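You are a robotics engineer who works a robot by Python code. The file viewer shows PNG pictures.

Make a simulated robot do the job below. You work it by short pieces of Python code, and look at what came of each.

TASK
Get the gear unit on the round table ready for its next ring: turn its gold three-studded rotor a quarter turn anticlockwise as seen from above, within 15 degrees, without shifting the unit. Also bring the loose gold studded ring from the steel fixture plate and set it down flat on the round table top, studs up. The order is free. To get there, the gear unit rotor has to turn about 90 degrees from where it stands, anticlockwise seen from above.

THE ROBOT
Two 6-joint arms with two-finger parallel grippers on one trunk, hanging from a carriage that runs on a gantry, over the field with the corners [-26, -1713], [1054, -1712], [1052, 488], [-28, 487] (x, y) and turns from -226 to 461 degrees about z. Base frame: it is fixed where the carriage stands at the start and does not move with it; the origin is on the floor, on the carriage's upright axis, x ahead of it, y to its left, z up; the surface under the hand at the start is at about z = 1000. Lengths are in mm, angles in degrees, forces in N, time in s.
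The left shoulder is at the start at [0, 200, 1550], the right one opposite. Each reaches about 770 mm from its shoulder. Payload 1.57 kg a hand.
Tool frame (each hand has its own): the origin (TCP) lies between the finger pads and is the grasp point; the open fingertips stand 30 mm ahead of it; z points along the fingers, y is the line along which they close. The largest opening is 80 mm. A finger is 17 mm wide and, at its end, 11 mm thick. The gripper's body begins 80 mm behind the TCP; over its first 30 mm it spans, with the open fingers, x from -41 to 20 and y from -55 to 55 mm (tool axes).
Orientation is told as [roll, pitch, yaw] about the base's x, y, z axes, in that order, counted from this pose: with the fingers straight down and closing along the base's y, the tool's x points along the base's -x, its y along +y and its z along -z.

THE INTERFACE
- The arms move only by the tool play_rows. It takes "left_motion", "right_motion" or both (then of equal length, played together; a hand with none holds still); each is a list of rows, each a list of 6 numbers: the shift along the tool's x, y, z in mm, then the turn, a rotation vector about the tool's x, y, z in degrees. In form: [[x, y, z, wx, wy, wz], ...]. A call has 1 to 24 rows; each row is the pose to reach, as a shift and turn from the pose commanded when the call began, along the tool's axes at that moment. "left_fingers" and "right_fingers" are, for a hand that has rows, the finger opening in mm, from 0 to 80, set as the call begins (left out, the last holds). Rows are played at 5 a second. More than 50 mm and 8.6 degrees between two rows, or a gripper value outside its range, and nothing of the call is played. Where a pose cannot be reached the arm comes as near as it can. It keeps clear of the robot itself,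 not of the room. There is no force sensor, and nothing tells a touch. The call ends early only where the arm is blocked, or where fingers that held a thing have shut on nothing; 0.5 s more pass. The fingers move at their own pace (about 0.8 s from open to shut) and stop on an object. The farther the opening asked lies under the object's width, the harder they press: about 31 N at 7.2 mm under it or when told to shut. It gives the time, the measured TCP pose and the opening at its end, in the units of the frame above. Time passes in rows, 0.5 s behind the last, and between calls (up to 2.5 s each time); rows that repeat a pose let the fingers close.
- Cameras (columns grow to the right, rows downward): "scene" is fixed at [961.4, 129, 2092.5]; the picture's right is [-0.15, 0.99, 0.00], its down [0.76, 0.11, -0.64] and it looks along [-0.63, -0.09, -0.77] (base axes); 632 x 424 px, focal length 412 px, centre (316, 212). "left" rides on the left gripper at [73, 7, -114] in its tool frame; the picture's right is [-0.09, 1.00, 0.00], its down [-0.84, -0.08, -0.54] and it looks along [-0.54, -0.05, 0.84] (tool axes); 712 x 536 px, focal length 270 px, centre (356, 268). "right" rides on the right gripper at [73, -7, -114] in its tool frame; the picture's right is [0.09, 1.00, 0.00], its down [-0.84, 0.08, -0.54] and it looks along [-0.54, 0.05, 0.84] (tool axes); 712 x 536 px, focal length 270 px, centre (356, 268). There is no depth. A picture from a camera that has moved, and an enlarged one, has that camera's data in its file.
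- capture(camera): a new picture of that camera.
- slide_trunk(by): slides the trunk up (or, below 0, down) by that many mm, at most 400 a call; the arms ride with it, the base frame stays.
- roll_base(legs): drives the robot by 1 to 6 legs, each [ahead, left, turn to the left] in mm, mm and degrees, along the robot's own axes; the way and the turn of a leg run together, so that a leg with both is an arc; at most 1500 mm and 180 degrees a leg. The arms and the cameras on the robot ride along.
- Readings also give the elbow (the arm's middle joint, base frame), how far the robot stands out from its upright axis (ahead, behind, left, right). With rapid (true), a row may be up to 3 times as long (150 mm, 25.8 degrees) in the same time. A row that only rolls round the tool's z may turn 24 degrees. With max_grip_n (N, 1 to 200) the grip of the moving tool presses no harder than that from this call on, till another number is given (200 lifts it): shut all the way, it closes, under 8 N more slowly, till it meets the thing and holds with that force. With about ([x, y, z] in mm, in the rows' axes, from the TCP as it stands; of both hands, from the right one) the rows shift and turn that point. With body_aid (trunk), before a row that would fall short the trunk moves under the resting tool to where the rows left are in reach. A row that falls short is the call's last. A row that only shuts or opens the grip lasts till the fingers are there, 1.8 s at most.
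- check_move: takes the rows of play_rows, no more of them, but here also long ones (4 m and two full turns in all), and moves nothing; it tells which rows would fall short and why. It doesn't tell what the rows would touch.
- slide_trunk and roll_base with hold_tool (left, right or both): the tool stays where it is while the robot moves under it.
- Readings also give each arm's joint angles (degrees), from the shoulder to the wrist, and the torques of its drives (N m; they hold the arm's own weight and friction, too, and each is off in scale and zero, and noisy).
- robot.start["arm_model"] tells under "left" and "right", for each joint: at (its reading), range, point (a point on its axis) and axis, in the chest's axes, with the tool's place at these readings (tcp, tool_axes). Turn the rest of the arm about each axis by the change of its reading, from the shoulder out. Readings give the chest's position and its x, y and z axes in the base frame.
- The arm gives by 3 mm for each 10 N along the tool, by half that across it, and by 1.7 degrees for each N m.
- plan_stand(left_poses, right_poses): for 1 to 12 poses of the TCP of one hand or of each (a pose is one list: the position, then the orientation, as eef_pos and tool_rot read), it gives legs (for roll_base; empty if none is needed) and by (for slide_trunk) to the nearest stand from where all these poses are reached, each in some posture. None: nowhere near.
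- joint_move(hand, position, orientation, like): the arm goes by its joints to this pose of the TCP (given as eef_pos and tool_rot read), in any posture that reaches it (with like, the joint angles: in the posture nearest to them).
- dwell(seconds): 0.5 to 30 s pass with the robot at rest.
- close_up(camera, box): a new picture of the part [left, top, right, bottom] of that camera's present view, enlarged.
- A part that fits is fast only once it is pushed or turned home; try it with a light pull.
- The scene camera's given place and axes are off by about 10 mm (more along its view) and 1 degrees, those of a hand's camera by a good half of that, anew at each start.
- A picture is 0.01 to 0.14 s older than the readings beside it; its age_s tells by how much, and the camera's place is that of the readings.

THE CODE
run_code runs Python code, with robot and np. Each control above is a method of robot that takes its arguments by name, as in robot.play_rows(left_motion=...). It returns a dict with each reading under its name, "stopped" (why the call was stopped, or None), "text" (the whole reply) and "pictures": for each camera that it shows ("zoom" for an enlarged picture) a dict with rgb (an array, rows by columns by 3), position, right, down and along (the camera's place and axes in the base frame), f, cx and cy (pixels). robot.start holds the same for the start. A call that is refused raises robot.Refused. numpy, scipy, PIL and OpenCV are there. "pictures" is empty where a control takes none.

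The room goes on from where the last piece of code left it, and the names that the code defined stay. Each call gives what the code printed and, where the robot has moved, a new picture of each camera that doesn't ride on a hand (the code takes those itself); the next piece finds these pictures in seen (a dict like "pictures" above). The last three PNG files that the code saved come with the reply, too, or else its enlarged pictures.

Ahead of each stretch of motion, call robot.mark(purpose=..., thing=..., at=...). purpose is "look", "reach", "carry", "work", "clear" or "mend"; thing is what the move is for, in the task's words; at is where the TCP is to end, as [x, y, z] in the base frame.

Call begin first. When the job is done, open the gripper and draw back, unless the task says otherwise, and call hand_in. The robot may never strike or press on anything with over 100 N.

Request:
begin()

```text
The code runs in /workdir/runs/start0.
t: 0.0
left_eef_pos: [519.8, 199.7, 1199.0]
left_tool_rot: [0.0, -57.6, 0.0]
left_finger_gap: 79.9
left_joint angles: [0.0, 12.9, 0.0, 99.6, 0.0, -55.0, 0.0]
left_joint torques: [0.24, 8.55, 0.56, 4.27, 0.13, 0.93, -0.01]
left_elbow: [101.3, 197.3, 1264.5]
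right_eef_pos: [520.2, -199.6, 1198.6]
right_tool_rot: [-0.1, -57.6, -0.1]
right_finger_gap: 80.2
right_joint angles: [0.0, 12.9, 0.0, 99.7, 0.0, -55.0, 0.0]
right_joint torques: [0.24, 9.15, -0.02, 5.04, 0.07, 0.8, 0.03]
right_elbow: [98.4, -199.2, 1260.5]
trunk travel left (down, up): [-549.0, 87.0]
robot x, y, heading: [-0.3, -1.4, -0.1]
stands out: [550.0, 94.0, 263.0, 263.0]
chest position: [-1.1, -0.7, 1548.7]
chest axes: [[1.0, 0.0, 0.0], [0.0, 1.0, 0.0], [0.0, 0.0, 1.0]]
at 0 s; pictures: scene
```

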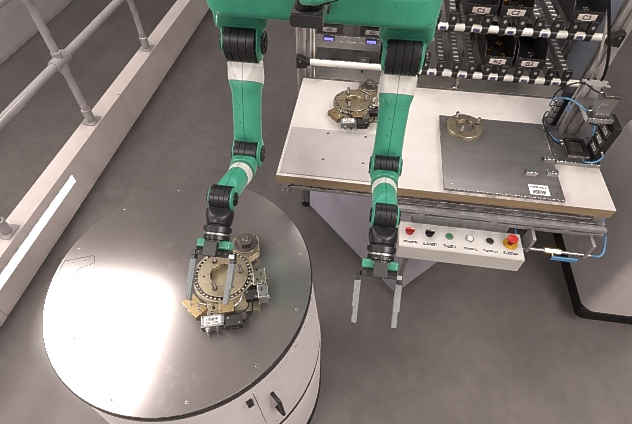

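```python
from PIL import Image
import json
print(robot.start.keys())
print(robot.start['arm_model'])
def save(p,name):
    Image.fromarray(p['rgb']).save(name)
def info(p):
    return {k:(np.round(v,4).tolist() if k!='rgb' else v.shape) for k,v in p.items()}
print(info(robot.start['pictures']['scene']))
z1=robot.close_up(camera='scene',box=[160,215,310,345])['pictures']['zoom']; save(z1,'z1.png'); print(info(z1))
z2=robot.close_up(camera='scene',box=[425,95,530,165])['pictures']['zoom']; save(z2,'z2.png'); print(info(z2))
r0=robot.capture(camera='right')['pictures']['right']; save(r0,'r0.png'); print(info(r0))
```

```text
dict_keys(['stopped', 'text', 't', 'left_eef_pos', 'left_tool_rot', 'left_finger_gap', 'left_joint angles', 'left_joint torques', 'left_elbow', 'right_eef_pos', 'right_tool_rot', 'right_finger_gap', 'right_joint angles', 'right_joint torques', 'right_elbow', 'trunk travel left (down, up)', 'robot x, y, heading', 'stands out', 'chest position', 'chest axes', 'pictures', 'arm_model'])
{'left': {'at': [0.0, 12.87, 0.0, 99.61, 0.0, -55.0, 0.0], 'range': [[-107.0, 107.0], [-66.0, 124.0], [0.0, 0.0], [2.0, 147.0], [-164.0, 164.0], [-55.0, 115.0], [-172.0, 172.0]], 'point': [[0.0, 199.6, 95.2], [0.0, 199.6, 0.0], [20.2, 199.6, -88.6], [100.1, 199.6, -287.8], [182.3, 199.6, -289.9], [330.1, 199.6, -228.8], [389.1, 199.6, -266.4]], 'axis': [[0.0, 0.0, 1.0], [0.0, -1.0, 0.0], [0.0, 0.0, 0.0], [0.0, -1.0, 0.0], [-0.924, 0.0, -0.3824], [0.0, -1.0, 0.0], [-0.8432, 0.0, 0.5376]], 'slides': [False, False, False, False, False, False, False], 'tcp': [519.8, 199.6, -349.8], 'tool_axes': [[-0.5376, 0.0001, -0.8432], [0.0, 1.0, 0.0001], [0.8432, 0.0, -0.5376]]}, 'right': {'at': [0.0, 12.86, 0.0, 99.71, -0.01, -55.0, 0.01], 'range': [[-107.0, 107.0], [-66.0, 124.0], [0.0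, 0.0], [2.0, 147.0], [-164.0, 164.0], [-55.0, 115.0], [-172.0, 172.0]], 'point': [[0.0, -199.6, 95.2], [0.0, -199.6, 0.0], [20.2, -199.6, -88.6], [100.0, -199.6, -287.9], [182.3, -199.6, -289.8], [329.9, -199.6, -228.5], [389.0, -199.6, -266.0]], 'axis': [[0.0, 0.0, -1.0], [0.0, -1.0, 0.0], [0.0, 0.0, 0.0], [0.0, -1.0, 0.0], [0.9234, 0.0, 0.3837], [-0.0001, -1.0, 0.0001], [0.844, -0.0001, -0.5364]], 'slides': [False, False, False, False, False, False, False], 'tcp': [519.8, -199.6, -349.2], 'tool_axes': [[-0.5364, 0.0001, -0.844], [0.0001, 1.0, 0.0], [0.844, -0.0001, -0.5364]]}}
{'position': [961.4, 129.0, 2092.5], 'right': [-0.1469, 0.9892, 0.0], 'down': [0.7588, 0.1127, -0.6415], 'along': [-0.6346, -0.0942, -0.7671], 'f': 411.9, 'cx': 316.0, 'cy': 212.0, 'age_s': 0.111, 'rgb': (424, 632, 3)}
{'position': [961.4, 129.0, 2092.5], 'right': [-0.1469, 0.9892, 0.0], 'down': [0.7588, 0.1127, -0.6415], 'along': [-0.6346, -0.0942, -0.7671], 'f': 1343.5, 'cx': 580.2, 'cy': -9.8, 'age_s': 0.111, 'rgb': (424, 632, 3)}
{'position': [961.4, 129.0, 2092.5], 'right': [-0.1469, 0.9892, 0.0], 'down': [0.7588, 0.1127, -0.6415], 'along': [-0.6346, -0.0942, -0.7671], 'f': 2479.4, 'cx': -656.1, 'cy': 705.6, 'age_s': 0.111, 'rgb': (424, 632, 3)}
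{'position': [383.3, -206.8, 1199.7], 'right': [-0.0495, 0.9958, -0.0781], 'down': [-0.0087, 0.0778, 0.997], 'along': [0.9987, 0.05, 0.0049], 'f': 270.3, 'cx': 356.0, 'cy': 268.0, 'age_s': 0.117, 'rgb': (536, 712, 3)}
at 0 s; pictures: z1.png, z2.png, r0.png
```

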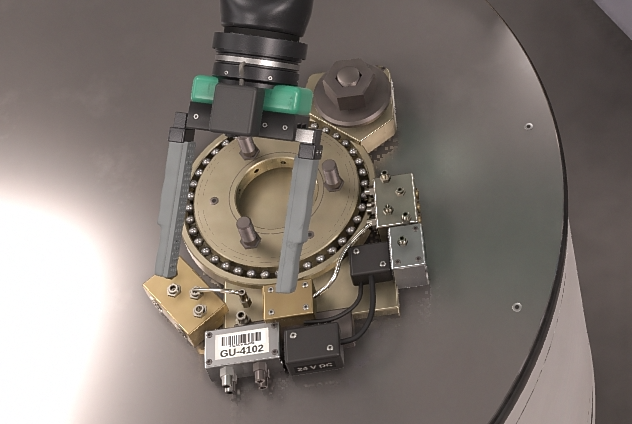

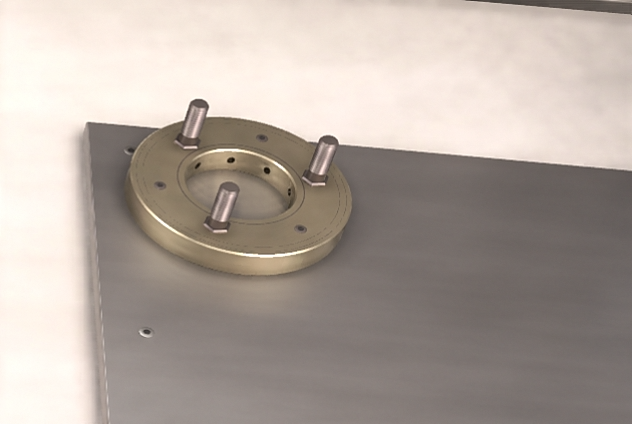

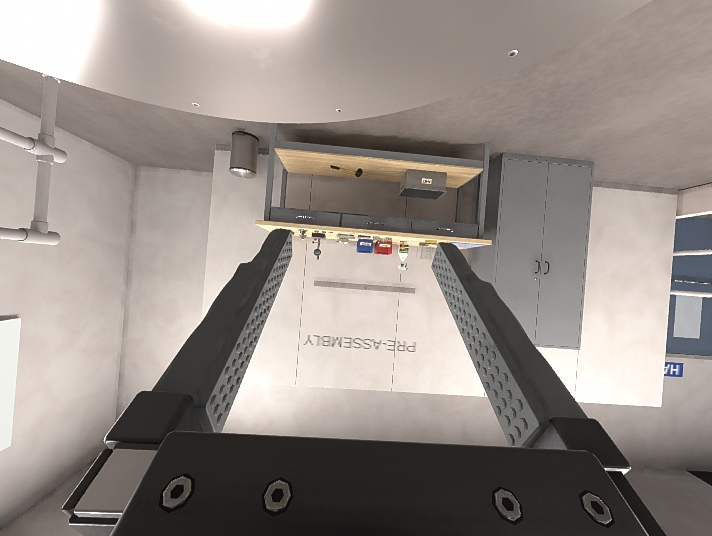

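```python
def ray(p,u,v):
    d=np.array(p['along'])+(u-p['cx'])/p['f']*np.array(p['right'])+(v-p['cy'])/p['f']*np.array(p['down'])
    return np.array(p['position'],float),d
def hit(p,u,v,z):
    o,d=ray(p,u,v); return o+d*(z-o[2])/d[2]
def proj(p,X):
    X=np.array(X,float)-np.array(p['position']); w=X@np.array(p['along'])
    return np.stack([p['cx']+p['f']*(X@np.array(p['right']))/w,p['cy']+p['f']*(X@np.array(p['down']))/w],-1)
s0=robot.start['pictures']['scene']
pts=[(43,330),(60,270),(100,222),(150,196),(260,197),(300,235),(312,280),(300,330),(270,372),(220,405),(160,417),(100,407),(60,375)]
P=np.array([hit(s0,u,v,1000) for u,v in pts]); print(P.round())
def fitc(P):
    A=np.c_[2*P[:,0],2*P[:,1],np.ones(len(P))]; b=(P[:,:2]**2).sum(1); s=np.linalg.lstsq(A,b,rcond=None)[0]; r=np.sqrt(s[2]+s[0]**2+s[1]**2); return s[:2],r,np.hypot(*(P[:,:2]-s[:2]).T)-r
print(fitc(P))
for z in (1030,1060,1090):
    print(z,[hit(z1,u,v,z).round() for u,v in [(244,222),(330,165),(244,133)]])
za=robot.close_up(camera='scene',box=[172,240,277,311])['pictures']['zoom']; save(za,'za.png')
zb=robot.close_up(camera='scene',box=[270,0,632,280])['pictures']['zoom']; save(zb,'zb.png')
l0=robot.capture(camera='left')['pictures']['left']; save(l0,'l0.png')
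```

```text
[[ 594. -695. 1000.]
 [ 405. -754. 1000.]
 [ 209. -723. 1000.]
 [  71. -603. 1000.]
 [  18. -213. 1000.]
 [ 163.  -43. 1000.]
 [ 326.   22. 1000.]
 [ 489.   14. 1000.]
 [ 614.  -44. 1000.]
 [ 711. -149. 1000.]
 [ 759. -286. 1000.]
 [ 759. -442. 1000.]
 [ 701. -582. 1000.]]
(array([ 379.25337344, -364.35786362]), np.float64(391.63826989369073), array([ 2.91078371, -0.97363692,  5.20955727, -1.85884523,  0.09313624,
       -4.39644818, -1.22558482,  1.92939602,  5.37647994,  3.64441299,
       -3.95710435, -4.00963259, -2.93029993]))
1030 [array([ 396., -261., 1030.]), array([ 326., -200., 1030.]), array([ 304., -290., 1030.])]
1060 [array([ 412., -250., 1060.]), array([ 344., -191., 1060.]), array([ 322., -279., 1060.])]
1090 [array([ 428., -239., 1090.]), array([ 362., -182., 1090.]), array([ 341., -267., 1090.])]
at 0 s; pictures: za.png, zb.png, l0.png
```

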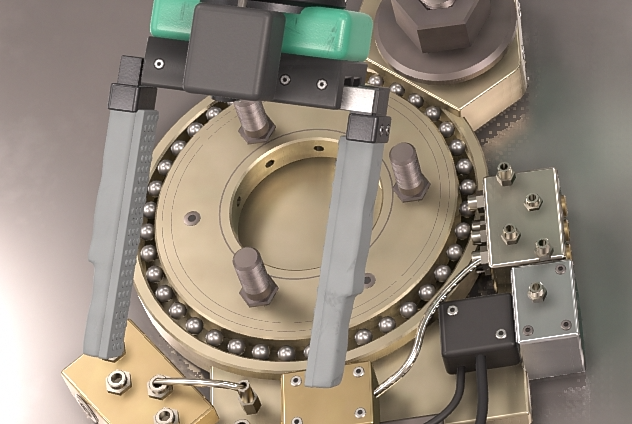

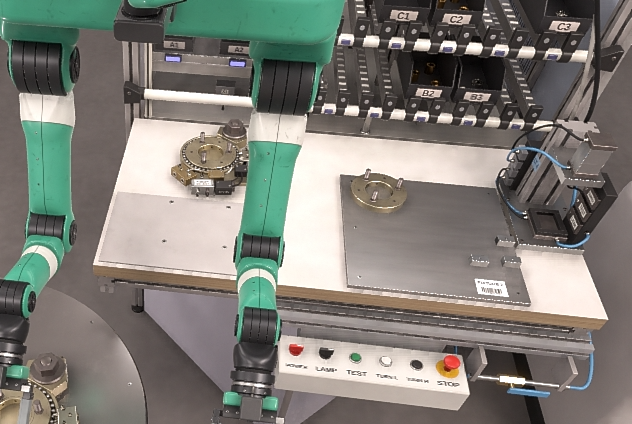

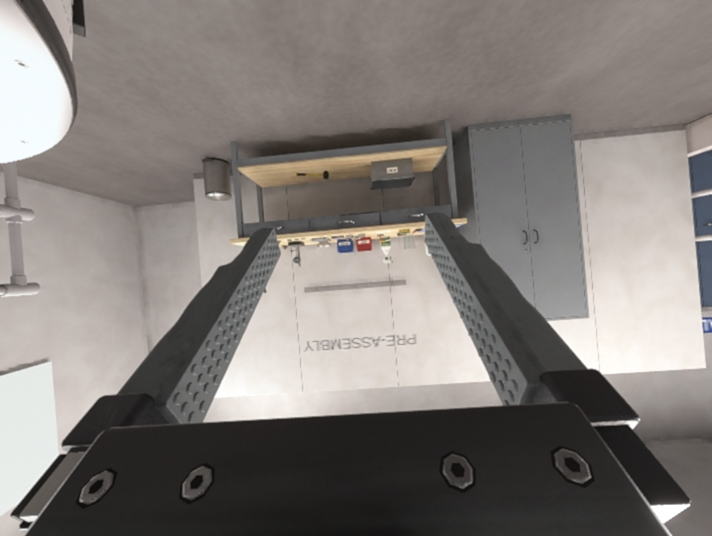

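```python
zc=robot.close_up(camera='scene',box=[90,270,320,424])['pictures']['zoom']; save(zc,'zc.png')
for uv in [(513,53),(339,110),(195,103)]:
    X=hit(r0,*uv,1000); print(X.round(),proj(zc,X).round())
zd=robot.close_up(camera='scene',box=[305,70,410,140])['pictures']['zoom']; save(zd,'zd.png')
ze=robot.close_up(camera='scene',box=[200,220,305,290])['pictures']['zoom']; save(ze,'ze.png')
```

```text
[ 617.  -71. 1000.] [466. 281.]
[ 734. -227. 1000.] [266. 386.]
[ 754. -418. 1000.] [ 55. 375.]
at 0 s; pictures: zc.png, zd.png, ze.png
```

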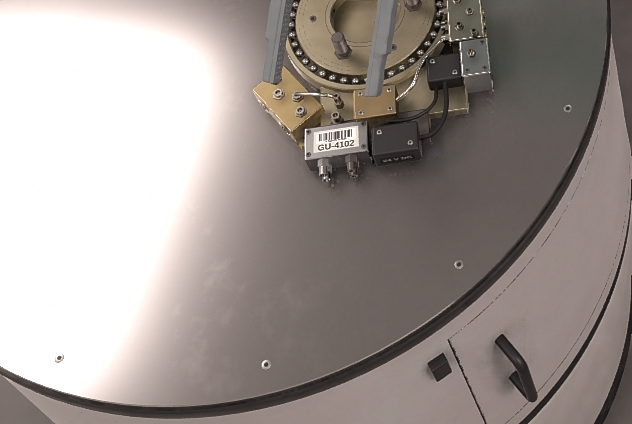

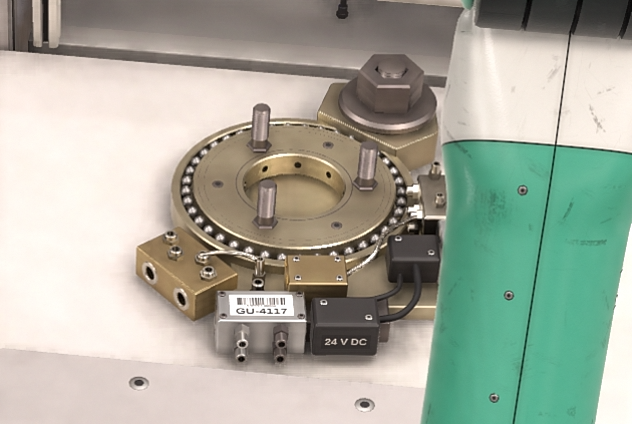

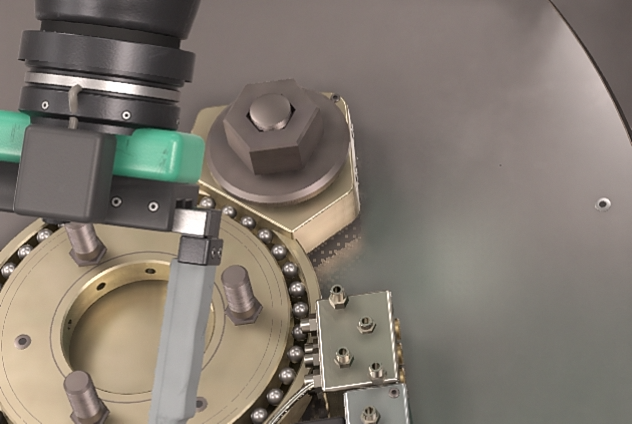

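```python
from scipy.spatial.transform import Rotation as Rot
from scipy.optimize import least_squares
def tri(obs):
    A=np.zeros((3,3)); b=np.zeros(3); L=[]
    for p,u,v in obs:
        o,d=ray(p,u,v); d=d/np.linalg.norm(d); M=np.eye(3)-np.outer(d,d); A+=M; b+=M@o; L.append((M,o))
    X=np.linalg.solve(A,b); return X,[round(float(np.linalg.norm(M@(X-o))),1) for M,o in L]
for a,b in [((513,53),(458.5,264.5)),((339,110),(266,364.5)),((195,103),(59.5,358))]:
    print(tri([(r0,*a),(zc,*b)]))
R0=np.diag([-1.,1,-1])
def Rof(rpy): return Rot.from_euler('xyz',rpy,degrees=True).as_matrix()@R0
def rpyof(R): return Rot.from_matrix(R@R0).as_euler('xyz',degrees=True)
print(Rof(robot.start['right_tool_rot']).T)
for h in ('left','right'):
    R=Rof(robot.start[h+'_tool_rot']); p=np.array(robot.start[h+'_eef_pos'])
    for s in (-1,1):
        X=p+R@[0,s*45.5,30]; print(h,X.round(),proj(s0,X).round(1),proj(za,X).round(1))
AM=robot.start['arm_model']
def fk(h,q,full=False):
    m=AM[h]; T=np.eye(4); pts=[]
    for i in range(7):
        a=np.array(m['axis'][i]); pt=np.array(m['point'][i]); pts.append(T[:3,:3]@pt+T[:3,3])
        if np.linalg.norm(a)<.5: continue
        R=Rot.from_rotvec(a/np.linalg.norm(a)*np.radians(q[i]-m['at'][i])).as_matrix()
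        S=np.eye(4); S[:3,:3]=R; S[:3,3]=pt-R@pt; T=T@S
    p=T[:3,:3]@np.array(m['tcp'])+T[:3,3]; R=T[:3,:3]@np.array(m['tool_axes']).T
    return (p,R,pts) if full else (p,R)
IDX=[0,1,3,4,5,6]
def ik(h,p,R,chest,head,q0):
    C=Rot.from_euler('z',head,degrees=True).as_matrix(); pl=C.T@(np.array(p)-chest); Rl=C.T@R
    def f(x):
        q=np.zeros(7); q[IDX]=x; a,B=fk(h,q); return np.r_[a-pl,200*Rot.from_matrix(B@Rl.T).as_rotvec()]
    s=least_squares(f,np.array(q0,float)[IDX],method='lm'); q=np.zeros(7); q[IDX]=s.x
    rg=np.array(AM[h]['range']); mg=np.minimum(q-rg[:,0],rg[:,1]-q)[IDX].min()
    return q,np.linalg.norm(s.fun),mg
zf=robot.close_up(camera='scene',box=[325,265,430,335])['pictures']['zoom']; save(zf,'zf.png')
```

```text
(array([ 606.14289559,  -78.77613194, 1010.0153345 ]), [1.0, 1.0])
(array([ 718.99702448, -227.93305775, 1009.33182325]), [1.9, 1.9])
(array([ 741.67176485, -414.25065233, 1007.43887603]), [2.7, 2.7])
[[-5.35825979e-01  9.35193704e-04 -8.44327926e-01]
 [ 3.21895294e-03  9.99994382e-01 -9.35193704e-04]
 [ 8.44322307e-01 -3.21895294e-03 -5.35825979e-01]]
left [ 545.  154. 1183.] [353.  328.1] [1083.1  526.2]
left [ 545.  245. 1183.] [392.3 333.6] [1317.9  559. ]
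right [ 545. -245. 1183.] [188.4 305.3] [100.1 390. ]
right [ 546. -154. 1182.] [224.7 310.5] [317.3 421.1]
at 0 s; pictures: zf.png
```

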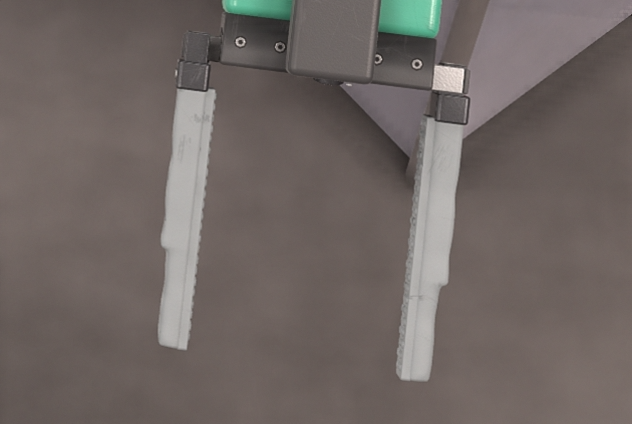

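```python
def camadj(p,rv,dp=(0,0,0)):
    R=Rot.from_rotvec(np.radians(rv)).as_matrix(); q=dict(p)
    for k in ('right','down','along'): q[k]=R@np.array(p[k])
    q['position']=np.array(p['position'])+np.array(dp); return q
tips=[]
for h,pic,uvs in (('left',zf,[(173,348),(413,379)]),('right',za,[(104,355),(323,386)])):
    R=Rof(robot.start[h+'_tool_rot']); p=np.array(robot.start[h+'_eef_pos'])
    for s,uv in zip((-1,1),uvs): tips.append((pic,p+R@[0,s*45.5,30],np.array(uv)))
def f(x):
    return np.r_[np.concatenate([(proj(camadj(pic,x[:3],x[3:]),X)-uv)/4 for pic,X,uv in tips]),x[:3]/0.7,x[3:]/8]
s=least_squares(f,np.zeros(6)); print(s.x.round(2),s.fun.round(2)); SC=s.x
S=lambda p: camadj(p,SC[:3],SC[3:])
for a,b in [((513,53),(458.5,264.5)),((339,110),(266,364.5)),((195,103),(59.5,358))]:
    print(tri([(r0,*a),(S(zc),*b)]))
P=np.array([hit(S(s0),u,v,1000) for u,v in pts]); print(fitc(P))
for z in (1030,1040,1050):
    B=np.array([hit(S(za),u,v,z) for u,v in [(260,293),(411,189),(258,131)]]); print(z,B.round(),fitc(B))
    for dz in (30,35,40): print('  top',dz,[hit(S(za),u,v,z+dz).round() for u,v in [(246,260),(403,153)]])
for z in (1060,1080): print('nut',hit(S(ze),268,110,z).round())
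for z in (850,900,950,1000):
    B=np.array([hit(S(z2),u,v,z) for u,v in [(218,225),(316,179),(188,142)]]); print(z,B.round(),fitc(B)[:2])
    B=np.array([hit(S(zd),u,v,z+30) for u,v in [(267,224),(365,185),(261,147)]]); print('   other unit',fitc(B)[:2])
```

```text
[ 0.05 -0.53  0.09  1.73 -0.84 -5.67] [ 0.3  -0.31 -0.45  0.24  0.27  0.06 -0.14  0.12  0.07 -0.75  0.13  0.22
 -0.11 -0.71]
(array([ 616.92764008,  -76.25135337, 1002.22695556]), [4.3, 4.3])
(array([ 731.44974186, -228.32247639, 1002.12251186]), [1.5, 1.5])
(array([ 753.2996783 , -417.72102048, 1000.03813302]), [0.5, 0.5])
(array([ 398.67864455, -360.04755711]), np.float64(386.6835135231671), array([ 4.06466859, -0.13408977,  4.69562495, -3.2673433 , -0.244056  ,
       -3.41997668, -0.22412141,  2.21659529,  4.87410786,  2.63705286,
       -4.85349858, -4.23840197, -2.29207317]))
1030 [[ 432. -246. 1030.]
 [ 365. -189. 1030.]
 [ 343. -274. 1030.]] (array([ 380.70727546, -238.33018207]), np.float64(51.84372864376003), array([ 1.82147630e-10,  3.00488523e-10, -4.86110707e-10]))
  top 30 [array([ 431., -247., 1060.]), array([ 363., -189., 1060.])]
  top 35 [array([ 434., -245., 1065.]), array([ 366., -188., 1065.])]
  top 40 [array([ 436., -243., 1070.]), array([ 369., -186., 1070.])]
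1040 [[ 437. -242. 1040.]
 [ 371. -186. 1040.]
 [ 349. -271. 1040.]] (array([ 386.21834673, -234.86236282]), np.float64(51.353167961467065), array([ 1.76513026e-10,  3.09782422e-10, -4.96434893e-10]))
  top 30 [array([ 436., -243., 1070.]), array([ 369., -186., 1070.])]
  top 35 [array([ 439., -241., 1075.]), array([ 372., -185., 1075.])]
  top 40 [array([ 442., -240., 1080.]), array([ 374., -183., 1080.])]
1050 [[ 442. -239. 1050.]
 [ 376. -183. 1050.]
 [ 355. -267. 1050.]] (array([ 391.72941799, -231.39454356]), np.float64(50.86260727916868), array([ 1.78218329e-10,  3.22522453e-10, -5.01714226e-10]))
  top 30 [array([ 442., -240., 1080.]), array([ 374., -183., 1080.])]
  top 35 [array([ 444., -238., 1085.]), array([ 377., -181., 1085.])]
  top 40 [array([ 447., -236., 1090.]), array([ 380., -180., 1090.])]
nut [ 264. -199. 1060.]
nut [ 278. -192. 1080.]
850 [[-612.  569.  850.]
 [-680.  649.  850.]
 [-712.  553.  850.]] (array([-666.58625478,  591.39691803]), np.float64(59.126314393102696))
   other unit (array([-738.69093561,   58.77054566]), np.float64(57.30940455804045))
900 [[-548.  552.  900.]
 [-613.  628.  900.]
 [-644.  536.  900.]] (array([-600.7031853,  572.6699936]), np.float64(56.736070570641154))
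   other unit (array([-668.18273699,   61.64533578]), np.float64(54.93501900924235))
950 [[-484.  534.  950.]
 [-547.  607.  950.]
 [-576.  519.  950.]] (array([-534.82011581,  553.94306917]), np.float64(54.34582674817225))
   other unit (array([-597.67453836,   64.5201259 ]), np.float64(52.560633460435945))
1000 [[-421.  516. 1000.]
 [-480.  586. 1000.]
 [-509.  502. 1000.]] (array([-468.93704633,  535.21614474]), np.float64(51.95558292570394))
   other unit (array([-527.16633973,   67.39491602]), np.float64(50.186247911629216))
at 0 s; pictures: none, as the robot has not moved
```

```python
import time
def Rth(tilt,head): return Rof([0,-tilt,head])
def arc_margin(h,c,a0,hoff,tilt,base,cz,frac=1.0,n=4,zg=1062,g=17):
    q=np.array(AM[h]['at']); q[1]=25;q[3]=50;q[5]=-40; out=[]
    for t in np.linspace(0,90,n):
        a=np.radians(a0+t); R=Rth(tilt,a0+hoff+45+(t-45)*frac)
        p=np.array([c[0]+51.5*np.cos(a),c[1]+51.5*np.sin(a),zg])-g*R[:,2]
        q1,e,mg=ik(h,p,R,np.array([base[0],base[1],cz]),base[2],q)
        if e>0.5: return -99,None
        out.append((min(mg,q1[3]-22),q1))
    return min(o[0] for o in out),np.array([o[1] for o in out]).round()
t0=time.time()
c0=(386,-235)
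for name,a0,hoff,ys in (('A',-10,0,(0,-200,-300,-400)),('B',108,180,(0,150,250,300)),('C',226,90,(0,-100))):
    for by in ys:
        for bx in (0,-25):
            res=[(round(arc_margin('right',c0,a0,hoff,tilt,(bx,by,0),1630,n=3)[0]),tilt) for tilt in (20,30,35,40,45)]
            print(name,bx,by,res)
print(time.time()-t0)
```

```text
A 0 0 [(-23, 20), (-21, 30), (-18, 35), (-99, 40), (-99, 45)]
A -25 0 [(-16, 20), (-99, 30), (-99, 35), (-99, 40), (-99, 45)]
A 0 -200 [(-9, 20), (-6, 30), (-5, 35), (-3, 40), (-1, 45)]
A -25 -200 [(-99, 20), (-99, 30), (-99, 35), (-99, 40), (-99, 45)]
A 0 -300 [(-99, 20), (-99, 30), (-99, 35), (-99, 40), (-99, 45)]
A -25 -300 [(-99, 20), (-99, 30), (-99, 35), (-99, 40), (-99, 45)]
A 0 -400 [(-99, 20), (-99, 30), (-99, 35), (-99, 40), (-99, 45)]
A -25 -400 [(-99, 20), (-99, 30), (-99, 35), (-99, 40), (-99, 45)]
B 0 0 [(-27, 20), (-25, 30), (-25, 35), (-23, 40), (-21, 45)]
B -25 0 [(-23, 20), (-21, 30), (-19, 35), (-15, 40), (-99, 45)]
B 0 150 [(-20, 20), (-16, 30), (-14, 35), (-13, 40), (-12, 45)]
B -25 150 [(-16, 20), (-13, 30), (-11, 35), (-10, 40), (-9, 45)]
B 0 250 [(-11, 20), (-6, 30), (-99, 35), (-99, 40), (-99, 45)]
B -25 250 [(-99, 20), (-99, 30), (-99, 35), (-99, 40), (-99, 45)]
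B 0 300 [(-99, 20), (-99, 30), (-99, 35), (-99, 40), (-99, 45)]
B -25 300 [(-99, 20), (-99, 30), (-99, 35), (-99, 40), (-99, 45)]
C 0 0 [(-18, 20), (-12, 30), (-10, 35), (-8, 40), (-7, 45)]
C -25 0 [(-17, 20), (-9, 30), (-5, 35), (-99, 40), (-99, 45)]
C 0 -100 [(-23, 20), (-18, 30), (-16, 35), (-15, 40), (-15, 45)]
C -25 -100 [(-21, 20), (-16, 30), (-14, 35), (-13, 40), (-12, 45)]
3.108046770095825
at 0 s; pictures: none, as the robot has not moved
```

```python
L1=304.7;L2=237.4;L3=225.0
def aik(h,p,R,base,cz):
    C=Rot.from_euler('z',base[2],degrees=True).as_matrix(); sg=1 if h=='left' else -1
    pl=C.T@(np.array(p)-[base[0],base[1],cz])-[0,sg*199.6,0]; Rl=C.T@R
    W=pl-L3*Rl[:,2]; psi=np.arctan2(W[1],W[0]); r=np.hypot(W[0],W[1]); d=np.hypot(r,W[2])
    c=(d*d-L1**2-L2**2)/(2*L1*L2)
    if abs(c)>1: return []
    e=np.arccos(c); dirn=np.arctan2(r,-W[2]); up=dirn-np.arctan2(L2*np.sin(e),L1+L2*np.cos(e))
    j2=np.degrees(up)-6.31; j4=np.degrees(e)+14.4; ph=np.radians(j2+j4)
    F=Rth(np.degrees(ph),np.degrees(psi)); M=F.T@Rl
    sols=[]
    b=np.arccos(np.clip(M[2,2],-1,1))
    for s in (1,-1):
        a=np.arctan2(s*M[1,2],s*M[0,2]); g=np.arctan2(s*M[2,1],-s*M[2,0])
        q=np.array([sg*np.degrees(psi),j2,0,j4,-sg*np.degrees(a),-s*np.degrees(b),-sg*np.degrees(g)])
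        rg=np.array(AM[h]['range']); mg=min(np.minimum(q-rg[:,0],rg[:,1]-q)[IDX].min(),j4-25)
        sols.append((mg,q))
    return sols
for h in ('left','right'):
    q=[10,20,0,70,30,-40,25]; p,R=fk(h,q); print([(round(m),x.round(1)) for m,x in aik(h,p,R,(0,0,0),0)])
def arcq(h,c,a0,hoff,tilt,base,cz,frac,br,n=4,zg=1062,g=17):
    out=[]
    for t in np.linspace(0,90,n):
        a=np.radians(a0+t); R=Rth(tilt,a0+hoff+45+(t-45)*frac)
        p=np.array([c[0]+51.5*np.cos(a),c[1]+51.5*np.sin(a),zg])-g*R[:,2]
        s=aik(h,p,R,base,cz)
        if not s: return -99,None
        out.append(s[br])
    Q=np.array([o[1] for o in out])
    if np.abs(np.diff(Q,axis=0)).max()>120: return -98,None
    return min(o[0] for o in out),Q.round()
t0=time.time()
for name,a0,hoffs in (('A',-10,(0,90,180,-90)),('B',108,(0,90,180,-90)),('C',226,(0,90,180,-90))):
  for hoff in hoffs:
    for br in (0,1):
      for frac in (1.0,0.5):
        best=max(((arcq('right',c0,a0,hoff,tilt,(0,0,0),cz,frac,br),tilt,cz) for tilt in (-35,-25,20,25,30,35,40) for cz in (1549,1630)),key=lambda x:x[0][0])
        if best[0][0]>-8: print(name,hoff,br,frac,round(best[0][0]),best[1:],best[0][1][[0,-1]].tolist())
print(time.time()-t0)
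```

```text
[(15, array([ 10.,  20.,   0.,  70.,  30., -40.,  25.])), (14, array([  10.,   20.,    0.,   70., -150.,   40., -155.]))]
[(15, array([ 10.,  20.,   0.,  70.,  30., -40.,  25.])), (14, array([  10.,   20.,    0.,   70., -150.,   40., -155.]))]
A 0 1 0.5 10 (40, 1630) [[15.0, 8.0, 0.0, 69.0, -154.0, 43.0, 138.0], [20.0, 16.0, 0.0, 56.0, -138.0, 69.0, 88.0]]
A 90 1 0.5 11 (-35, 1549) [[-13.0, 31.0, 0.0, 56.0, 145.0, 88.0, 92.0], [-18.0, 4.0, 0.0, 97.0, 153.0, 78.0, 51.0]]
A 180 1 0.5 4 (-35, 1630) [[14.0, 10.0, 0.0, 69.0, -160.0, 49.0, -35.0], [18.0, 16.0, 0.0, 60.0, -144.0, 70.0, -86.0]]
A -90 1 1.0 -7 (30, 1549) [[-9.0, 49.0, 0.0, 23.0, 152.0, 84.0, -65.0], [-8.0, 2.0, 0.0, 102.0, 171.0, 75.0, -162.0]]
A -90 1 0.5 16 (40, 1549) [[-15.0, 32.0, 0.0, 51.0, 140.0, 86.0, -84.0], [-21.0, 2.0, 0.0, 96.0, 148.0, 74.0, -125.0]]
B 90 1 1.0 -1 (-35, 1549) [[7.0, -6.0, 0.0, 108.0, -165.0, 70.0, -26.0], [26.0, 32.0, 0.0, 54.0, -154.0, 110.0, -130.0]]
B 90 1 0.5 15 (-35, 1630) [[16.0, 3.0, 0.0, 78.0, -148.0, 64.0, -67.0], [30.0, 28.0, 0.0, 41.0, -149.0, 86.0, -123.0]]
B -90 1 1.0 3 (40, 1549) [[9.0, -9.0, 0.0, 107.0, -161.0, 63.0, 150.0], [27.0, 37.0, 0.0, 41.0, -152.0, 107.0, 46.0]]
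B -90 1 0.5 15 (35, 1630) [[16.0, 3.0, 0.0, 78.0, -148.0, 64.0, 113.0], [30.0, 28.0, 0.0, 41.0, -149.0, 86.0, 57.0]]
C 0 1 1.0 7 (35, 1549) [[-4.0, 41.0, 0.0, 36.0, 157.0, 104.0, -43.0], [-4.0, 10.0, 0.0, 89.0, 154.0, 76.0, -130.0]]
C 0 1 0.5 10 (40, 1549) [[-10.0, 31.0, 0.0, 53.0, 146.0, 105.0, -61.0], [-11.0, 19.0, 0.0, 72.0, 141.0, 83.0, -100.0]]
C 90 0 0.5 2 (40, 1630) [[4.0, -10.0, 0.0, 88.0, -17.0, -41.0, 26.0], [25.0, 11.0, 0.0, 64.0, 37.0, -53.0, -66.0]]
C 180 1 1.0 7 (-35, 1549) [[-4.0, 41.0, 0.0, 36.0, 157.0, 104.0, 137.0], [-4.0, 10.0, 0.0, 89.0, 154.0, 76.0, 50.0]]
C 180 1 0.5 9 (-35, 1549) [[-8.0, 28.0, 0.0, 62.0, 149.0, 106.0, 115.0], [-9.0, 20.0, 0.0, 74.0, 146.0, 85.0, 75.0]]
0.11778569221496582
at 0 s; pictures: none, as the robot has not moved
```

```python
t0=time.time()
for name,a0,hoff,ys in (('B',108,180,range(0,351,50)),('A',-10,0,range(-400,1,50)),('C',226,90,range(-100,101,50))):
  for frac in (1.0,0.8,0.67,0.5):
    for tilt in (30,35,40,45):
        best=max(((arcq('right',c0,a0,hoff,tilt,(bx,by,0),cz,frac,0,n=3),bx,by,cz) for bx in (-20,-60,-100,-140) for by in ys for cz in (1549,1590,1630)),key=lambda x:x[0][0])
        b2=max(((arcq('right',c0,a0,hoff,tilt,(bx,by,0),cz,frac,0,n=3),bx,by,cz) for bx in (-20,) for by in ys for cz in (1549,1570,1590,1610,1630)),key=lambda x:x[0][0])
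        print(name,frac,tilt,round(best[0][0]),best[1:],'|',round(b2[0][0]),b2[1:])
print(time.time()-t0)
```

```text
B 1.0 30 0 (-60, 200, 1630) | -9 (-20, 250, 1610)
B 1.0 35 -4 (-60, 150, 1630) | -6 (-20, 250, 1610)
B 1.0 40 -3 (-60, 150, 1630) | -6 (-20, 200, 1630)
B 1.0 45 -4 (-20, 200, 1630) | -4 (-20, 200, 1630)
B 0.8 30 0 (-60, 200, 1630) | -1 (-20, 250, 1630)
B 0.8 35 2 (-60, 200, 1630) | 1 (-20, 250, 1630)
B 0.8 40 4 (-60, 200, 1630) | -3 (-20, 200, 1630)
B 0.8 45 6 (-60, 200, 1630) | -2 (-20, 200, 1630)
B 0.67 30 1 (-60, 200, 1630) | -1 (-20, 250, 1630)
B 0.67 35 4 (-60, 200, 1630) | 1 (-20, 250, 1630)
B 0.67 40 6 (-60, 200, 1630) | 3 (-20, 250, 1630)
B 0.67 45 9 (-60, 200, 1630) | 5 (-20, 250, 1630)
B 0.5 30 6 (-100, 150, 1630) | 1 (-20, 300, 1610)
B 0.5 35 9 (-100, 150, 1630) | 4 (-20, 300, 1610)
B 0.5 40 12 (-100, 150, 1630) | 6 (-20, 300, 1610)
B 0.5 45 14 (-60, 200, 1630) | 8 (-20, 250, 1630)
A 1.0 30 -4 (-20, -200, 1630) | 1 (-20, -250, 1610)
A 1.0 35 -4 (-20, -150, 1630) | -1 (-20, -250, 1610)
A 1.0 40 -4 (-20, -250, 1590) | -2 (-20, -300, 1570)
A 1.0 45 -2 (-20, -250, 1590) | 0 (-20, -300, 1570)
A 0.8 30 1 (-20, -300, 1590) | 1 (-20, -300, 1590)
A 0.8 35 3 (-20, -300, 1590) | 3 (-20, -300, 1590)
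A 0.8 40 6 (-20, -300, 1590) | 6 (-20, -300, 1590)
A 0.8 45 8 (-20, -300, 1590) | 8 (-20, -300, 1590)
A 0.67 30 8 (-20, -250, 1630) | 8 (-20, -250, 1630)
A 0.67 35 10 (-20, -250, 1630) | 10 (-20, -250, 1630)
A 0.67 40 11 (-20, -250, 1630) | 11 (-20, -250, 1630)
A 0.67 45 11 (-20, -300, 1590) | 11 (-20, -350, 1570)
A 0.5 30 8 (-20, -250, 1630) | 8 (-20, -250, 1630)
A 0.5 35 12 (-20, -250, 1630) | 13 (-20, -300, 1610)
A 0.5 40 15 (-20, -250, 1630) | 17 (-20, -300, 1610)
A 0.5 45 18 (-20, -250, 1630) | 19 (-20, -300, 1610)
C 1.0 30 -9 (-20, 0, 1630) | -9 (-20, 0, 1630)
C 1.0 35 -5 (-20, 0, 1630) | -5 (-20, 0, 1630)
C 1.0 40 -2 (-20, 0, 1630) | -2 (-20, 0, 1630)
C 1.0 45 -7 (-20, -50, 1630) | -7 (-20, -50, 1630)
C 0.8 30 -3 (-20, 50, 1630) | -3 (-20, 50, 1630)
C 0.8 35 -1 (-20, 50, 1630) | -1 (-20, 50, 1630)
C 0.8 40 1 (-60, -50, 1630) | -1 (-20, -50, 1630)
C 0.8 45 1 (-20, -50, 1630) | 1 (-20, -50, 1630)
C 0.67 30 -1 (-60, 0, 1630) | -3 (-20, 50, 1630)
C 0.67 35 3 (-60, 0, 1630) | -1 (-20, -50, 1630)
C 0.67 40 5 (-60, -50, 1630) | 3 (-20, -50, 1630)
C 0.67 45 9 (-60, -50, 1630) | 6 (-20, -50, 1630)
C 0.5 30 1 (-60, 0, 1630) | 0 (-20, 100, 1630)
C 0.5 35 7 (-60, 0, 1630) | 4 (-20, 100, 1630)
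C 0.5 40 12 (-60, 0, 1630) | 8 (-20, -50, 1630)
C 0.5 45 16 (-60, -50, 1630) | 12 (-20, -50, 1630)
1.0629198551177979
at 0 s; pictures: none, as the robot has not moved
```

```python
for by in (230,250,270,290):
    m,Q=arcq('right',c0,108,180,42,(-20,by,0),1630,0.6,0,n=3); print(by,round(m,1),None if Q is None else Q.tolist())
robot.mark(purpose='reach',thing='gear unit rotor',at=[365,-175,1075])
r=robot.roll_base(legs=[[-20,258,0]])
r=robot.slide_trunk(by=81); print(r['text']); st=r
ref=robot.close_up(camera='scene',box=[150,228,306,338])['pictures']['zoom']; save(ref,'ref.png')
ref2=robot.close_up(camera='scene',box=[172,240,277,311])['pictures']['zoom']; save(ref2,'ref2.png')
r1=robot.capture(camera='right')['pictures']['right']; save(r1,'r1.png'); st1=st
```

```text
230 3.4 [[16.0, 11.0, 0.0, 63.0, -36.0, -44.0, 57.0], [38.0, 4.0, 0.0, 73.0, 13.0, -35.0, -19.0], [55.0, 20.0, 0.0, 49.0, 45.0, -52.0, -78.0]]
250 4.8 [[20.0, 12.0, 0.0, 61.0, -34.0, -42.0, 54.0], [41.0, 6.0, 0.0, 69.0, 16.0, -36.0, -24.0], [57.0, 25.0, 0.0, 40.0, 47.0, -50.0, -83.0]]
270 -1.3 [[23.0, 14.0, 0.0, 58.0, -33.0, -40.0, 50.0], [44.0, 9.0, 0.0, 65.0, 20.0, -35.0, -29.0], [59.0, 34.0, 0.0, 24.0, 52.0, -46.0, -93.0]]
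290 -99 None
t: 3.6
left_eef_pos: [495.7, 459.4, 1280.1]
left_tool_rot: [0.0, -57.5, 0.5]
left_finger_gap: 79.9
left_joint angles: [0.0, 12.8, 0.0, 99.5, 0.0, -54.8, 0.0]
left_joint torques: [0.23, 9.03, 0.6, 4.55, 0.12, 0.84, -0.01]
left_elbow: [76.6, 455.9, 1343.9]
right_eef_pos: [501.2, 60.8, 1281.1]
right_tool_rot: [0.0, -57.7, 0.6]
right_finger_gap: 80.2
right_joint angles: [0.0, 12.8, 0.0, 99.7, 0.0, -55.0, 0.0]
right_joint torques: [0.33, 9.57, 0.16, 5.13, 0.07, 0.76, 0.03]
right_elbow: [79.1, 57.3, 1341.7]
trunk travel left (down, up): [-630.0, 6.0]
robot x, y, heading: [-20.1, 253.9, 0.5]
stands out: [549.0, 94.0, 263.0, 263.0]
chest position: [-19.8, 254.3, 1631.3]
chest axes: [[0.9999, 0.0113, 0.0], [-0.0113, 0.9999, 0.0], [0.0, 0.0, 1.0]]
at 4 s; pictures: scene, ref.png, ref2.png, r1.png
```

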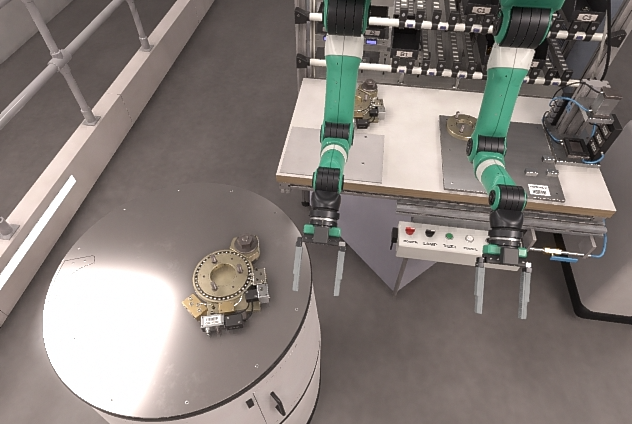

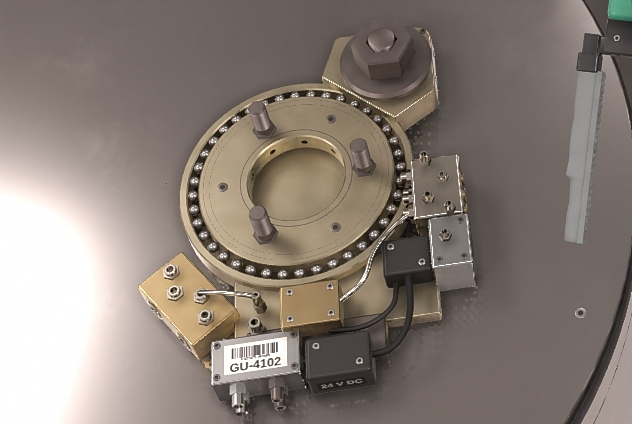

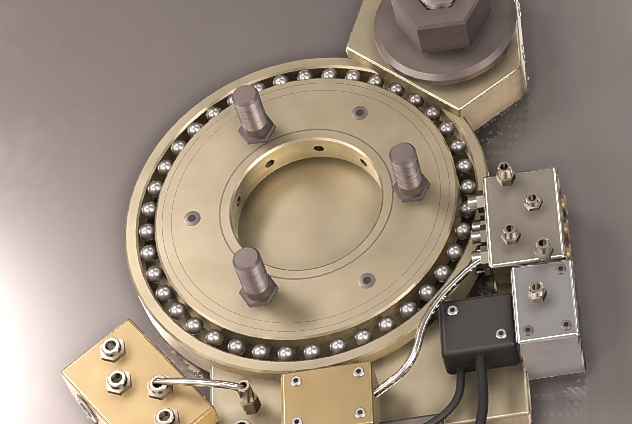

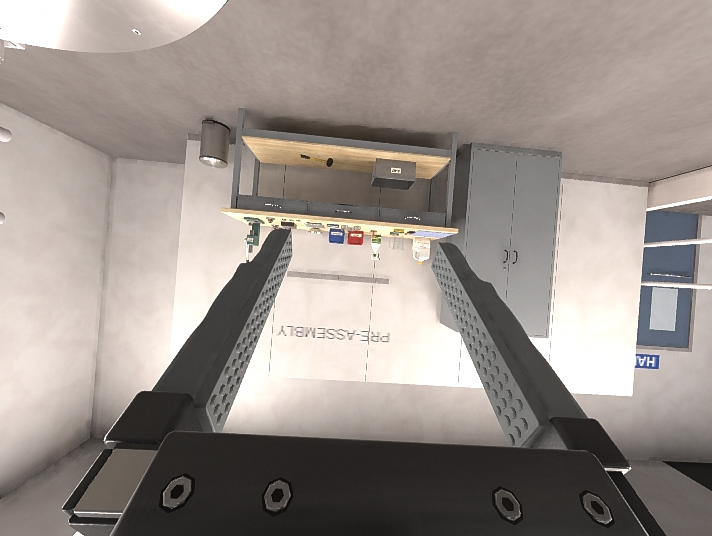

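```python
def pose(h,s=None):
    s=s or st; return np.array(s[h+'_eef_pos'],float),Rof(s[h+'_tool_rot'])
def stand(s=None):
    s=s or st; return s['robot x, y, heading'],s['chest position'][2]
def torows(p0,Ra,poses):
    return [np.r_[Ra.T@(p-p0),Rot.from_matrix(Ra.T@R).as_rotvec(degrees=True)].round(2).tolist() for p,R in poses]
def fkw(h,q,base,cz):
    C=Rot.from_euler('z',base[2],degrees=True).as_matrix(); p,R=fk(h,q); U,_,V=np.linalg.svd(C@R)
    return C@p+[base[0],base[1],cz],U@V
def ease(n,k=0.6):
    t=np.arange(1,n+1)/n; return (1-k)*t+k*(3*t*t-2*t**3)
def line(p0,Ra,p1,Rb,n,k=0.6):
    rv=Rot.from_matrix(Rb@Ra.T).as_rotvec()
    return [(p0+(p1-p0)*t,Rot.from_rotvec(rv*t).as_matrix()@Ra) for t in ease(n,k)]
def show(h,poses,base=None,cz=None):
    if base is None: base,cz=stand()
    for p,R in poses:
        s=aik(h,p,R,base,cz); print(p.round(),rpyof(R).round(),(round(s[0][0]),s[0][1].round().tolist()) if s else None)
B=np.array([hit(S(ref2),u,v,1040) for u,v in [(192,218),(360,113),(367,280.5)]]); print(B.round(1),fitc(B)[:2])
Rg=Rth(42,-54); pg=np.array([371,-186,1062.])-17*Rg[:,2]
Rh=Rth(44,-48); ph=pg-55*Rg[:,2]+[0,0,15]
p0,Ra=pose('right')
path=line(p0,Ra,ph,Rh,10); show('right',path)
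print(robot.check_move(right_motion=torows(p0,Ra,path))['text'])
```

```text
[[ 402.3 -287.3 1040. ]
 [ 331.4 -223.  1040. ]
 [ 423.  -193.4 1040. ]] (array([ 385.66548456, -234.44040451]), np.float64(55.4439728170269))
[ 492.   49. 1273.] [  1. -57.  -3.] (1, [0.0, 11.0, 0.0, 100.0, -2.0, -54.0, 3.0])
[ 479.   31. 1260.] [  1. -56.  -7.] (1, [1.0, 9.0, 0.0, 101.0, -5.0, -54.0, 7.0])
[ 462.    9. 1244.] [  2. -54. -13.] (1, [3.0, 6.0, 0.0, 102.0, -9.0, -54.0, 11.0])
[ 442.  -16. 1225.] [  2. -53. -19.] (1, [4.0, 4.0, 0.0, 101.0, -12.0, -54.0, 17.0])
[ 422.  -43. 1206.] [  2. -51. -26.] (1, [7.0, 2.0, 0.0, 100.0, -16.0, -54.0, 22.0])
[ 402.  -70. 1186.] [  2. -49. -32.] (2, [9.0, 1.0, 0.0, 99.0, -19.0, -53.0, 27.0])
[ 382.  -95. 1168.] [  2. -47. -37.] (2, [12.0, -0.0, 0.0, 96.0, -21.0, -53.0, 31.0])
[ 365. -117. 1152.] [  1. -46. -42.] (2, [15.0, -0.0, 0.0, 93.0, -23.0, -53.0, 34.0])
[ 352. -135. 1139.] [  0. -45. -46.] (3, [17.0, 0.0, 0.0, 91.0, -25.0, -52.0, 37.0])
[ 343. -147. 1131.] [ -0. -44. -48.] (3, [19.0, 0.0, 0.0, 89.0, -26.0, -52.0, 39.0])
every row is in reach
at 4 s; pictures: scene
```

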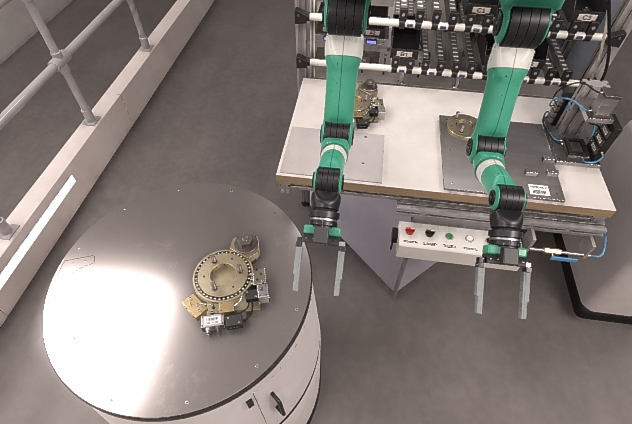

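```python
robot.mark(purpose='reach',thing='gear unit rotor stud',at=pg.round().tolist())
st=robot.play_rows(right_motion=torows(p0,Ra,path),right_fingers=40); print(st['text']); st2=st
cmdR=path[-1]
r2=robot.capture(camera='right')['pictures']['right']; save(r2,'r2.png')
u,v=proj(r2,[386,-235,1050]); print(u,v)
r2z=robot.close_up(camera='right',box=[int(u-120),int(v-90),int(u+120),int(v+90)])['pictures']['zoom']; save(r2z,'r2z.png')
s2=robot.close_up(camera='scene',box=[190,215,310,295])['pictures']['zoom']; save(s2,'s2.png')
```

```text
t: 6.1
left_eef_pos: [497.5, 458.8, 1280.6]
left_tool_rot: [0.0, -57.5, 0.5]
left_finger_gap: 79.9
left_joint angles: [0.0, 12.8, 0.0, 99.6, 0.0, -54.9, 0.0]
left_joint torques: [0.11, 8.41, 0.55, 4.26, 0.07, 0.93, 0.02]
left_elbow: [76.6, 455.9, 1343.9]
right_eef_pos: [342.1, -145.1, 1131.5]
right_tool_rot: [0.0, -43.7, -48.0]
right_finger_gap: 40.3
right_joint angles: [19.2, 0.3, 0.0, 89.4, -25.3, -52.7, 38.2]
right_joint torques: [0.05, 6.62, -0.01, 4.27, -0.4, 0.47, 0.05]
right_elbow: [16.9, 44.3, 1326.8]
right joints allow a turn about the tool's z of: [130.0, -210.0]
trunk travel left (down, up): [-630.0, 6.0]
robot x, y, heading: [-20.1, 253.9, 0.5]
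stands out: [550.0, 94.0, 263.0, 445.0]
chest position: [-19.8, 254.3, 1631.2]
chest axes: [[0.9999, 0.0113, 0.0], [-0.0113, 0.9999, 0.0], [0.0, 0.0, 1.0]]
326.11394119461374 202.83493482878043
at 6 s; pictures: scene, r2.png, r2z.png, s2.png
```

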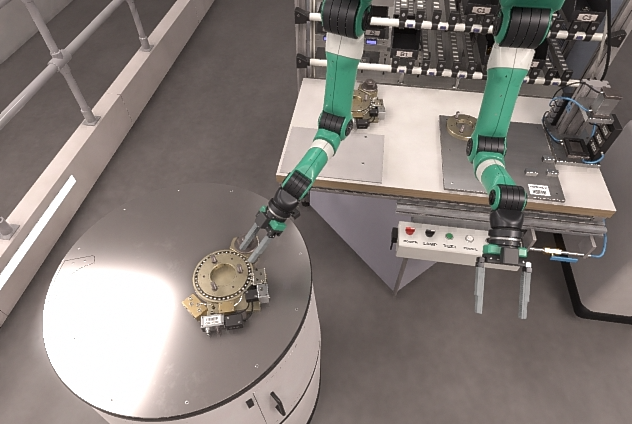

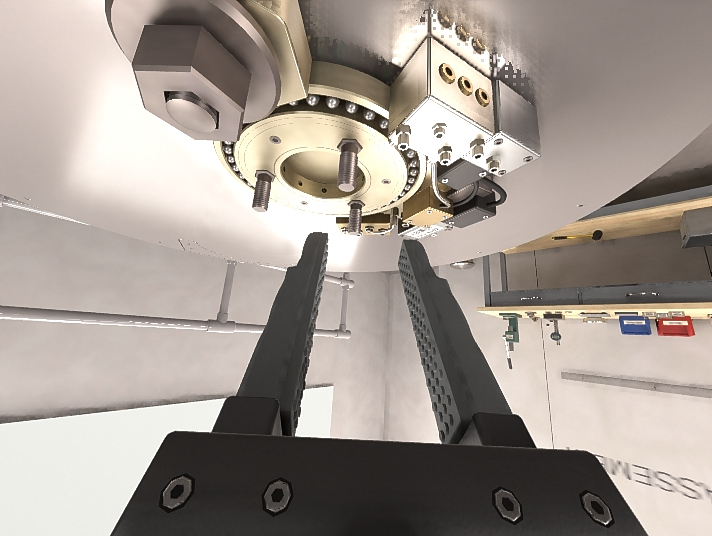

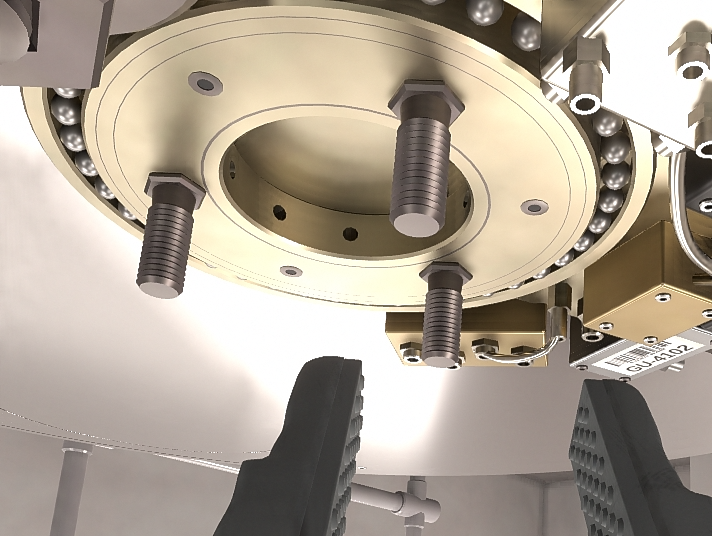

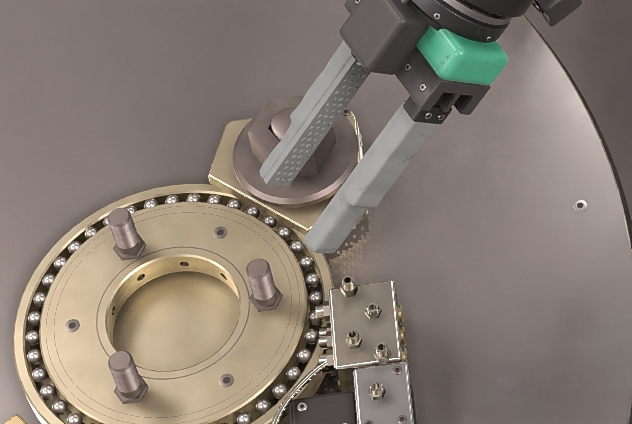

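```python
def H(p,h,s,x,dn=None):
    # correct a hand picture by mount error x (tool axes)
    R=Rof(s[h+'_tool_rot']); q=camadj(p,R@x[:3],R@x[3:6])
    return q if dn is None else camadj(q,dn[:3],dn[3:])
names=['sBC','sAB','sCA','B','A','C','nut','fit','t1','t2','t3']
obsS={'sBC':(ref2,360,113),'sAB':(ref2,367,280.5),'sCA':(ref2,192,218),'B':(ref2,403,153),'A':(ref2,246,259),'C':(ref2,245,95),'nut':(ref,381,39),'fit':(ref2,504,167),'t1':(zc,458.5,264.5),'t2':(zc,266,364.5),'t3':(zc,59.5,358)}
views=[robot.start,st1,st2]
obsR=[('sBC',2,r2z,205,84,1.5),('sAB',2,r2z,534.5,207.5,1.5),('sCA',2,r2z,291,271,1.5),('B',2,r2z,416.5,225,1.5),('A',2,r2z,440,362,1.5),('C',2,r2z,159,290,1.5),('nut',2,r2,189,115,3),('fit',2,r2z,586,104,2),
 ('t1',0,r0,513,53,1),('t2',0,r0,339,110,1),('t3',0,r0,195,103,1),('t2',1,r1,136.5,31.5,1),('t2',2,r2,580,205,1)]
def tipS(s,h,pic,uvs,gap):
    p,R=pose(h,s); return [(pic,p+R@[0,sg*(gap/2+5),30],np.array(uv)) for sg,uv in zip((-1,1),uvs)]
tipsS=tips+tipS(st2,'right',s2,[(275,180),(320,251)],40)
tipR=[(2,r2z,-20.1,(361,360),3),(2,r2z,20.1,(587,379),3),(0,r0,-40.1,(291,231),1.5),(0,r0,40.1,(437,244),1.5)]
def BA():
    nv=len(views)
    X0=np.array([tri([(S(obsS[n][0]),*obsS[n][1:])]+[(o[2],o[3],o[4]) for o in obsR if o[0]==n])[0] for n in names])
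    def f(x):
        sc=x[:6]; hc=x[6:12]; w=x[12:14]; dn=x[14:14+6*nv].reshape(nv,6); X=dict(zip(names,x[14+6*nv:].reshape(-1,3))); r=[]
        for n,(p,u,v) in obsS.items(): r+=list((proj(camadj(p,sc[:3],sc[3:]),X[n])-[u,v])/1.2)
        for n,i,p,u,v,sg in obsR: r+=list((proj(H(p,'right',views[i],hc,dn[i]),X[n])-[u,v])/sg)
        for p,Y,uv in tipsS: r+=list((proj(camadj(p,sc[:3],sc[3:]),Y)-uv)/4)
        for i,p,y,uv,sg in tipR:
            pp,R=pose('right',views[i]); r+=list((proj(H(p,'right',views[i],hc),pp+R@[w[0],y+np.sign(y)*w[1],30])-uv)/sg)
        r+=list(sc[:3]/.7)+list(sc[3:]/8)+list(hc[:3]/.5)+list(hc[3:]/4)+[(w[0]-5)/2.5,w[1]/1]+list((dn[:,:3]/.15).ravel())+list((dn[:,3:]/.8).ravel())
        for g in (('sBC','sAB','sCA'),('A','B','C'),('t1','t2','t3')):
            z=np.array([X[n][2] for n in g]); r+=list((z-z.mean())/.2)
        return np.array(r)
    s=least_squares(f,np.r_[SC,np.zeros(6),5,0,np.zeros(6*nv),X0.ravel()]); x=s.x
    X=dict(zip(names,x[14+6*nv:].reshape(-1,3))); sd=np.sqrt(np.diag(np.linalg.inv(s.jac.T@s.jac)))
    print('cost',s.cost,len(s.fun)-len(x),'sc',x[:6].round(2),'hc',x[6:12].round(2),x[12:14].round(1))
    for n,e in zip(names,sd[14+6*nv:].reshape(-1,3)): print(n,X[n].round(1),e.round(1))
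    print(fitc(np.array([X[n] for n in ('sBC','sAB','sCA')]))[:2],fitc(np.array([X[n] for n in 'ABC']))[:2])
    return x[:6],x[6:12],X
SC,HR,X=BA()
```

```text
cost 2391.00104384306 44 sc [ -2.64   1.07   1.24  25.87  51.83 -19.49] hc [ 3.27 -5.53  5.2  -1.32 11.41 32.18] [ 2.1 -2.3]
sBC [ 328.  -231.5 1043.6] [1.2 1.3 1.7]
sAB [ 414.4 -213.3 1044.5] [1.1 1.  1.7]
sCA [ 391.1 -307.2 1044. ] [1.3 1.4 1.7]
B [ 363.5 -197.6 1073.5] [1.1 1.  1.6]
A [ 424.7 -263.1 1073.7] [1.2 1.1 1.6]
C [ 339.3 -286.6 1072.9] [1.3 1.3 1.6]
nut [ 272.2 -205.  1075.1] [1.5 1.7 2.1]
fit [ 361. -148. 1071.] [1.1 0.9 1.6]
t1 [ 632.3  -81.  1023.8] [1.4 1.2 2. ]
t2 [ 740.5 -210.3 1022.9] [1.5 1.5 2. ]
t3 [ 759.5 -413.6 1023. ] [1.8 2.2 2.1]
(array([ 377.90420025, -254.08270368]), np.float64(54.76393223255547)) (array([ 374.72528587, -248.42187792]), np.float64(52.059342376034294))
at 6 s; pictures: none, as the robot has not moved
```

```python
for P_ in ([617,-76,1000],[731,-228,1000],[753,-418,1000]): print(proj(r1,P_).round(),proj(r2,P_).round())
for n in names[:8]: print(n,tri([(obsS[n][0],*obsS[n][1:])]+[(o[2],o[3],o[4]) for o in obsR if o[0]==n]))
```

```text
[220. -60.] [577. 199.]
[138.  29.] [478. 248.]
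[-1. 25.] [399. 265.]
sBC (array([ 317.34323795, -220.42709363, 1038.06438086]), [7.4, 7.4])
sAB (array([ 407.95409176, -190.59193062, 1038.32600138]), [6.1, 6.1])
sCA (array([ 388.46487299, -285.98008834, 1036.9918251 ]), [7.1, 7.1])
B (array([ 355.60181245, -182.46780583, 1071.18846408]), [6.4, 6.4])
A (array([ 422.94771463, -240.99840722, 1069.96651863]), [6.1, 6.1])
C (array([ 335.46541102, -270.19654842, 1069.58820899]), [7.1, 7.1])
nut (array([ 261.40612773, -191.18684228, 1073.85333556]), [7.3, 7.3])
fit (array([ 351.51798556, -133.04749601, 1066.27339825]), [5.9, 5.9])
at 6 s; pictures: none, as the robot has not moved
```

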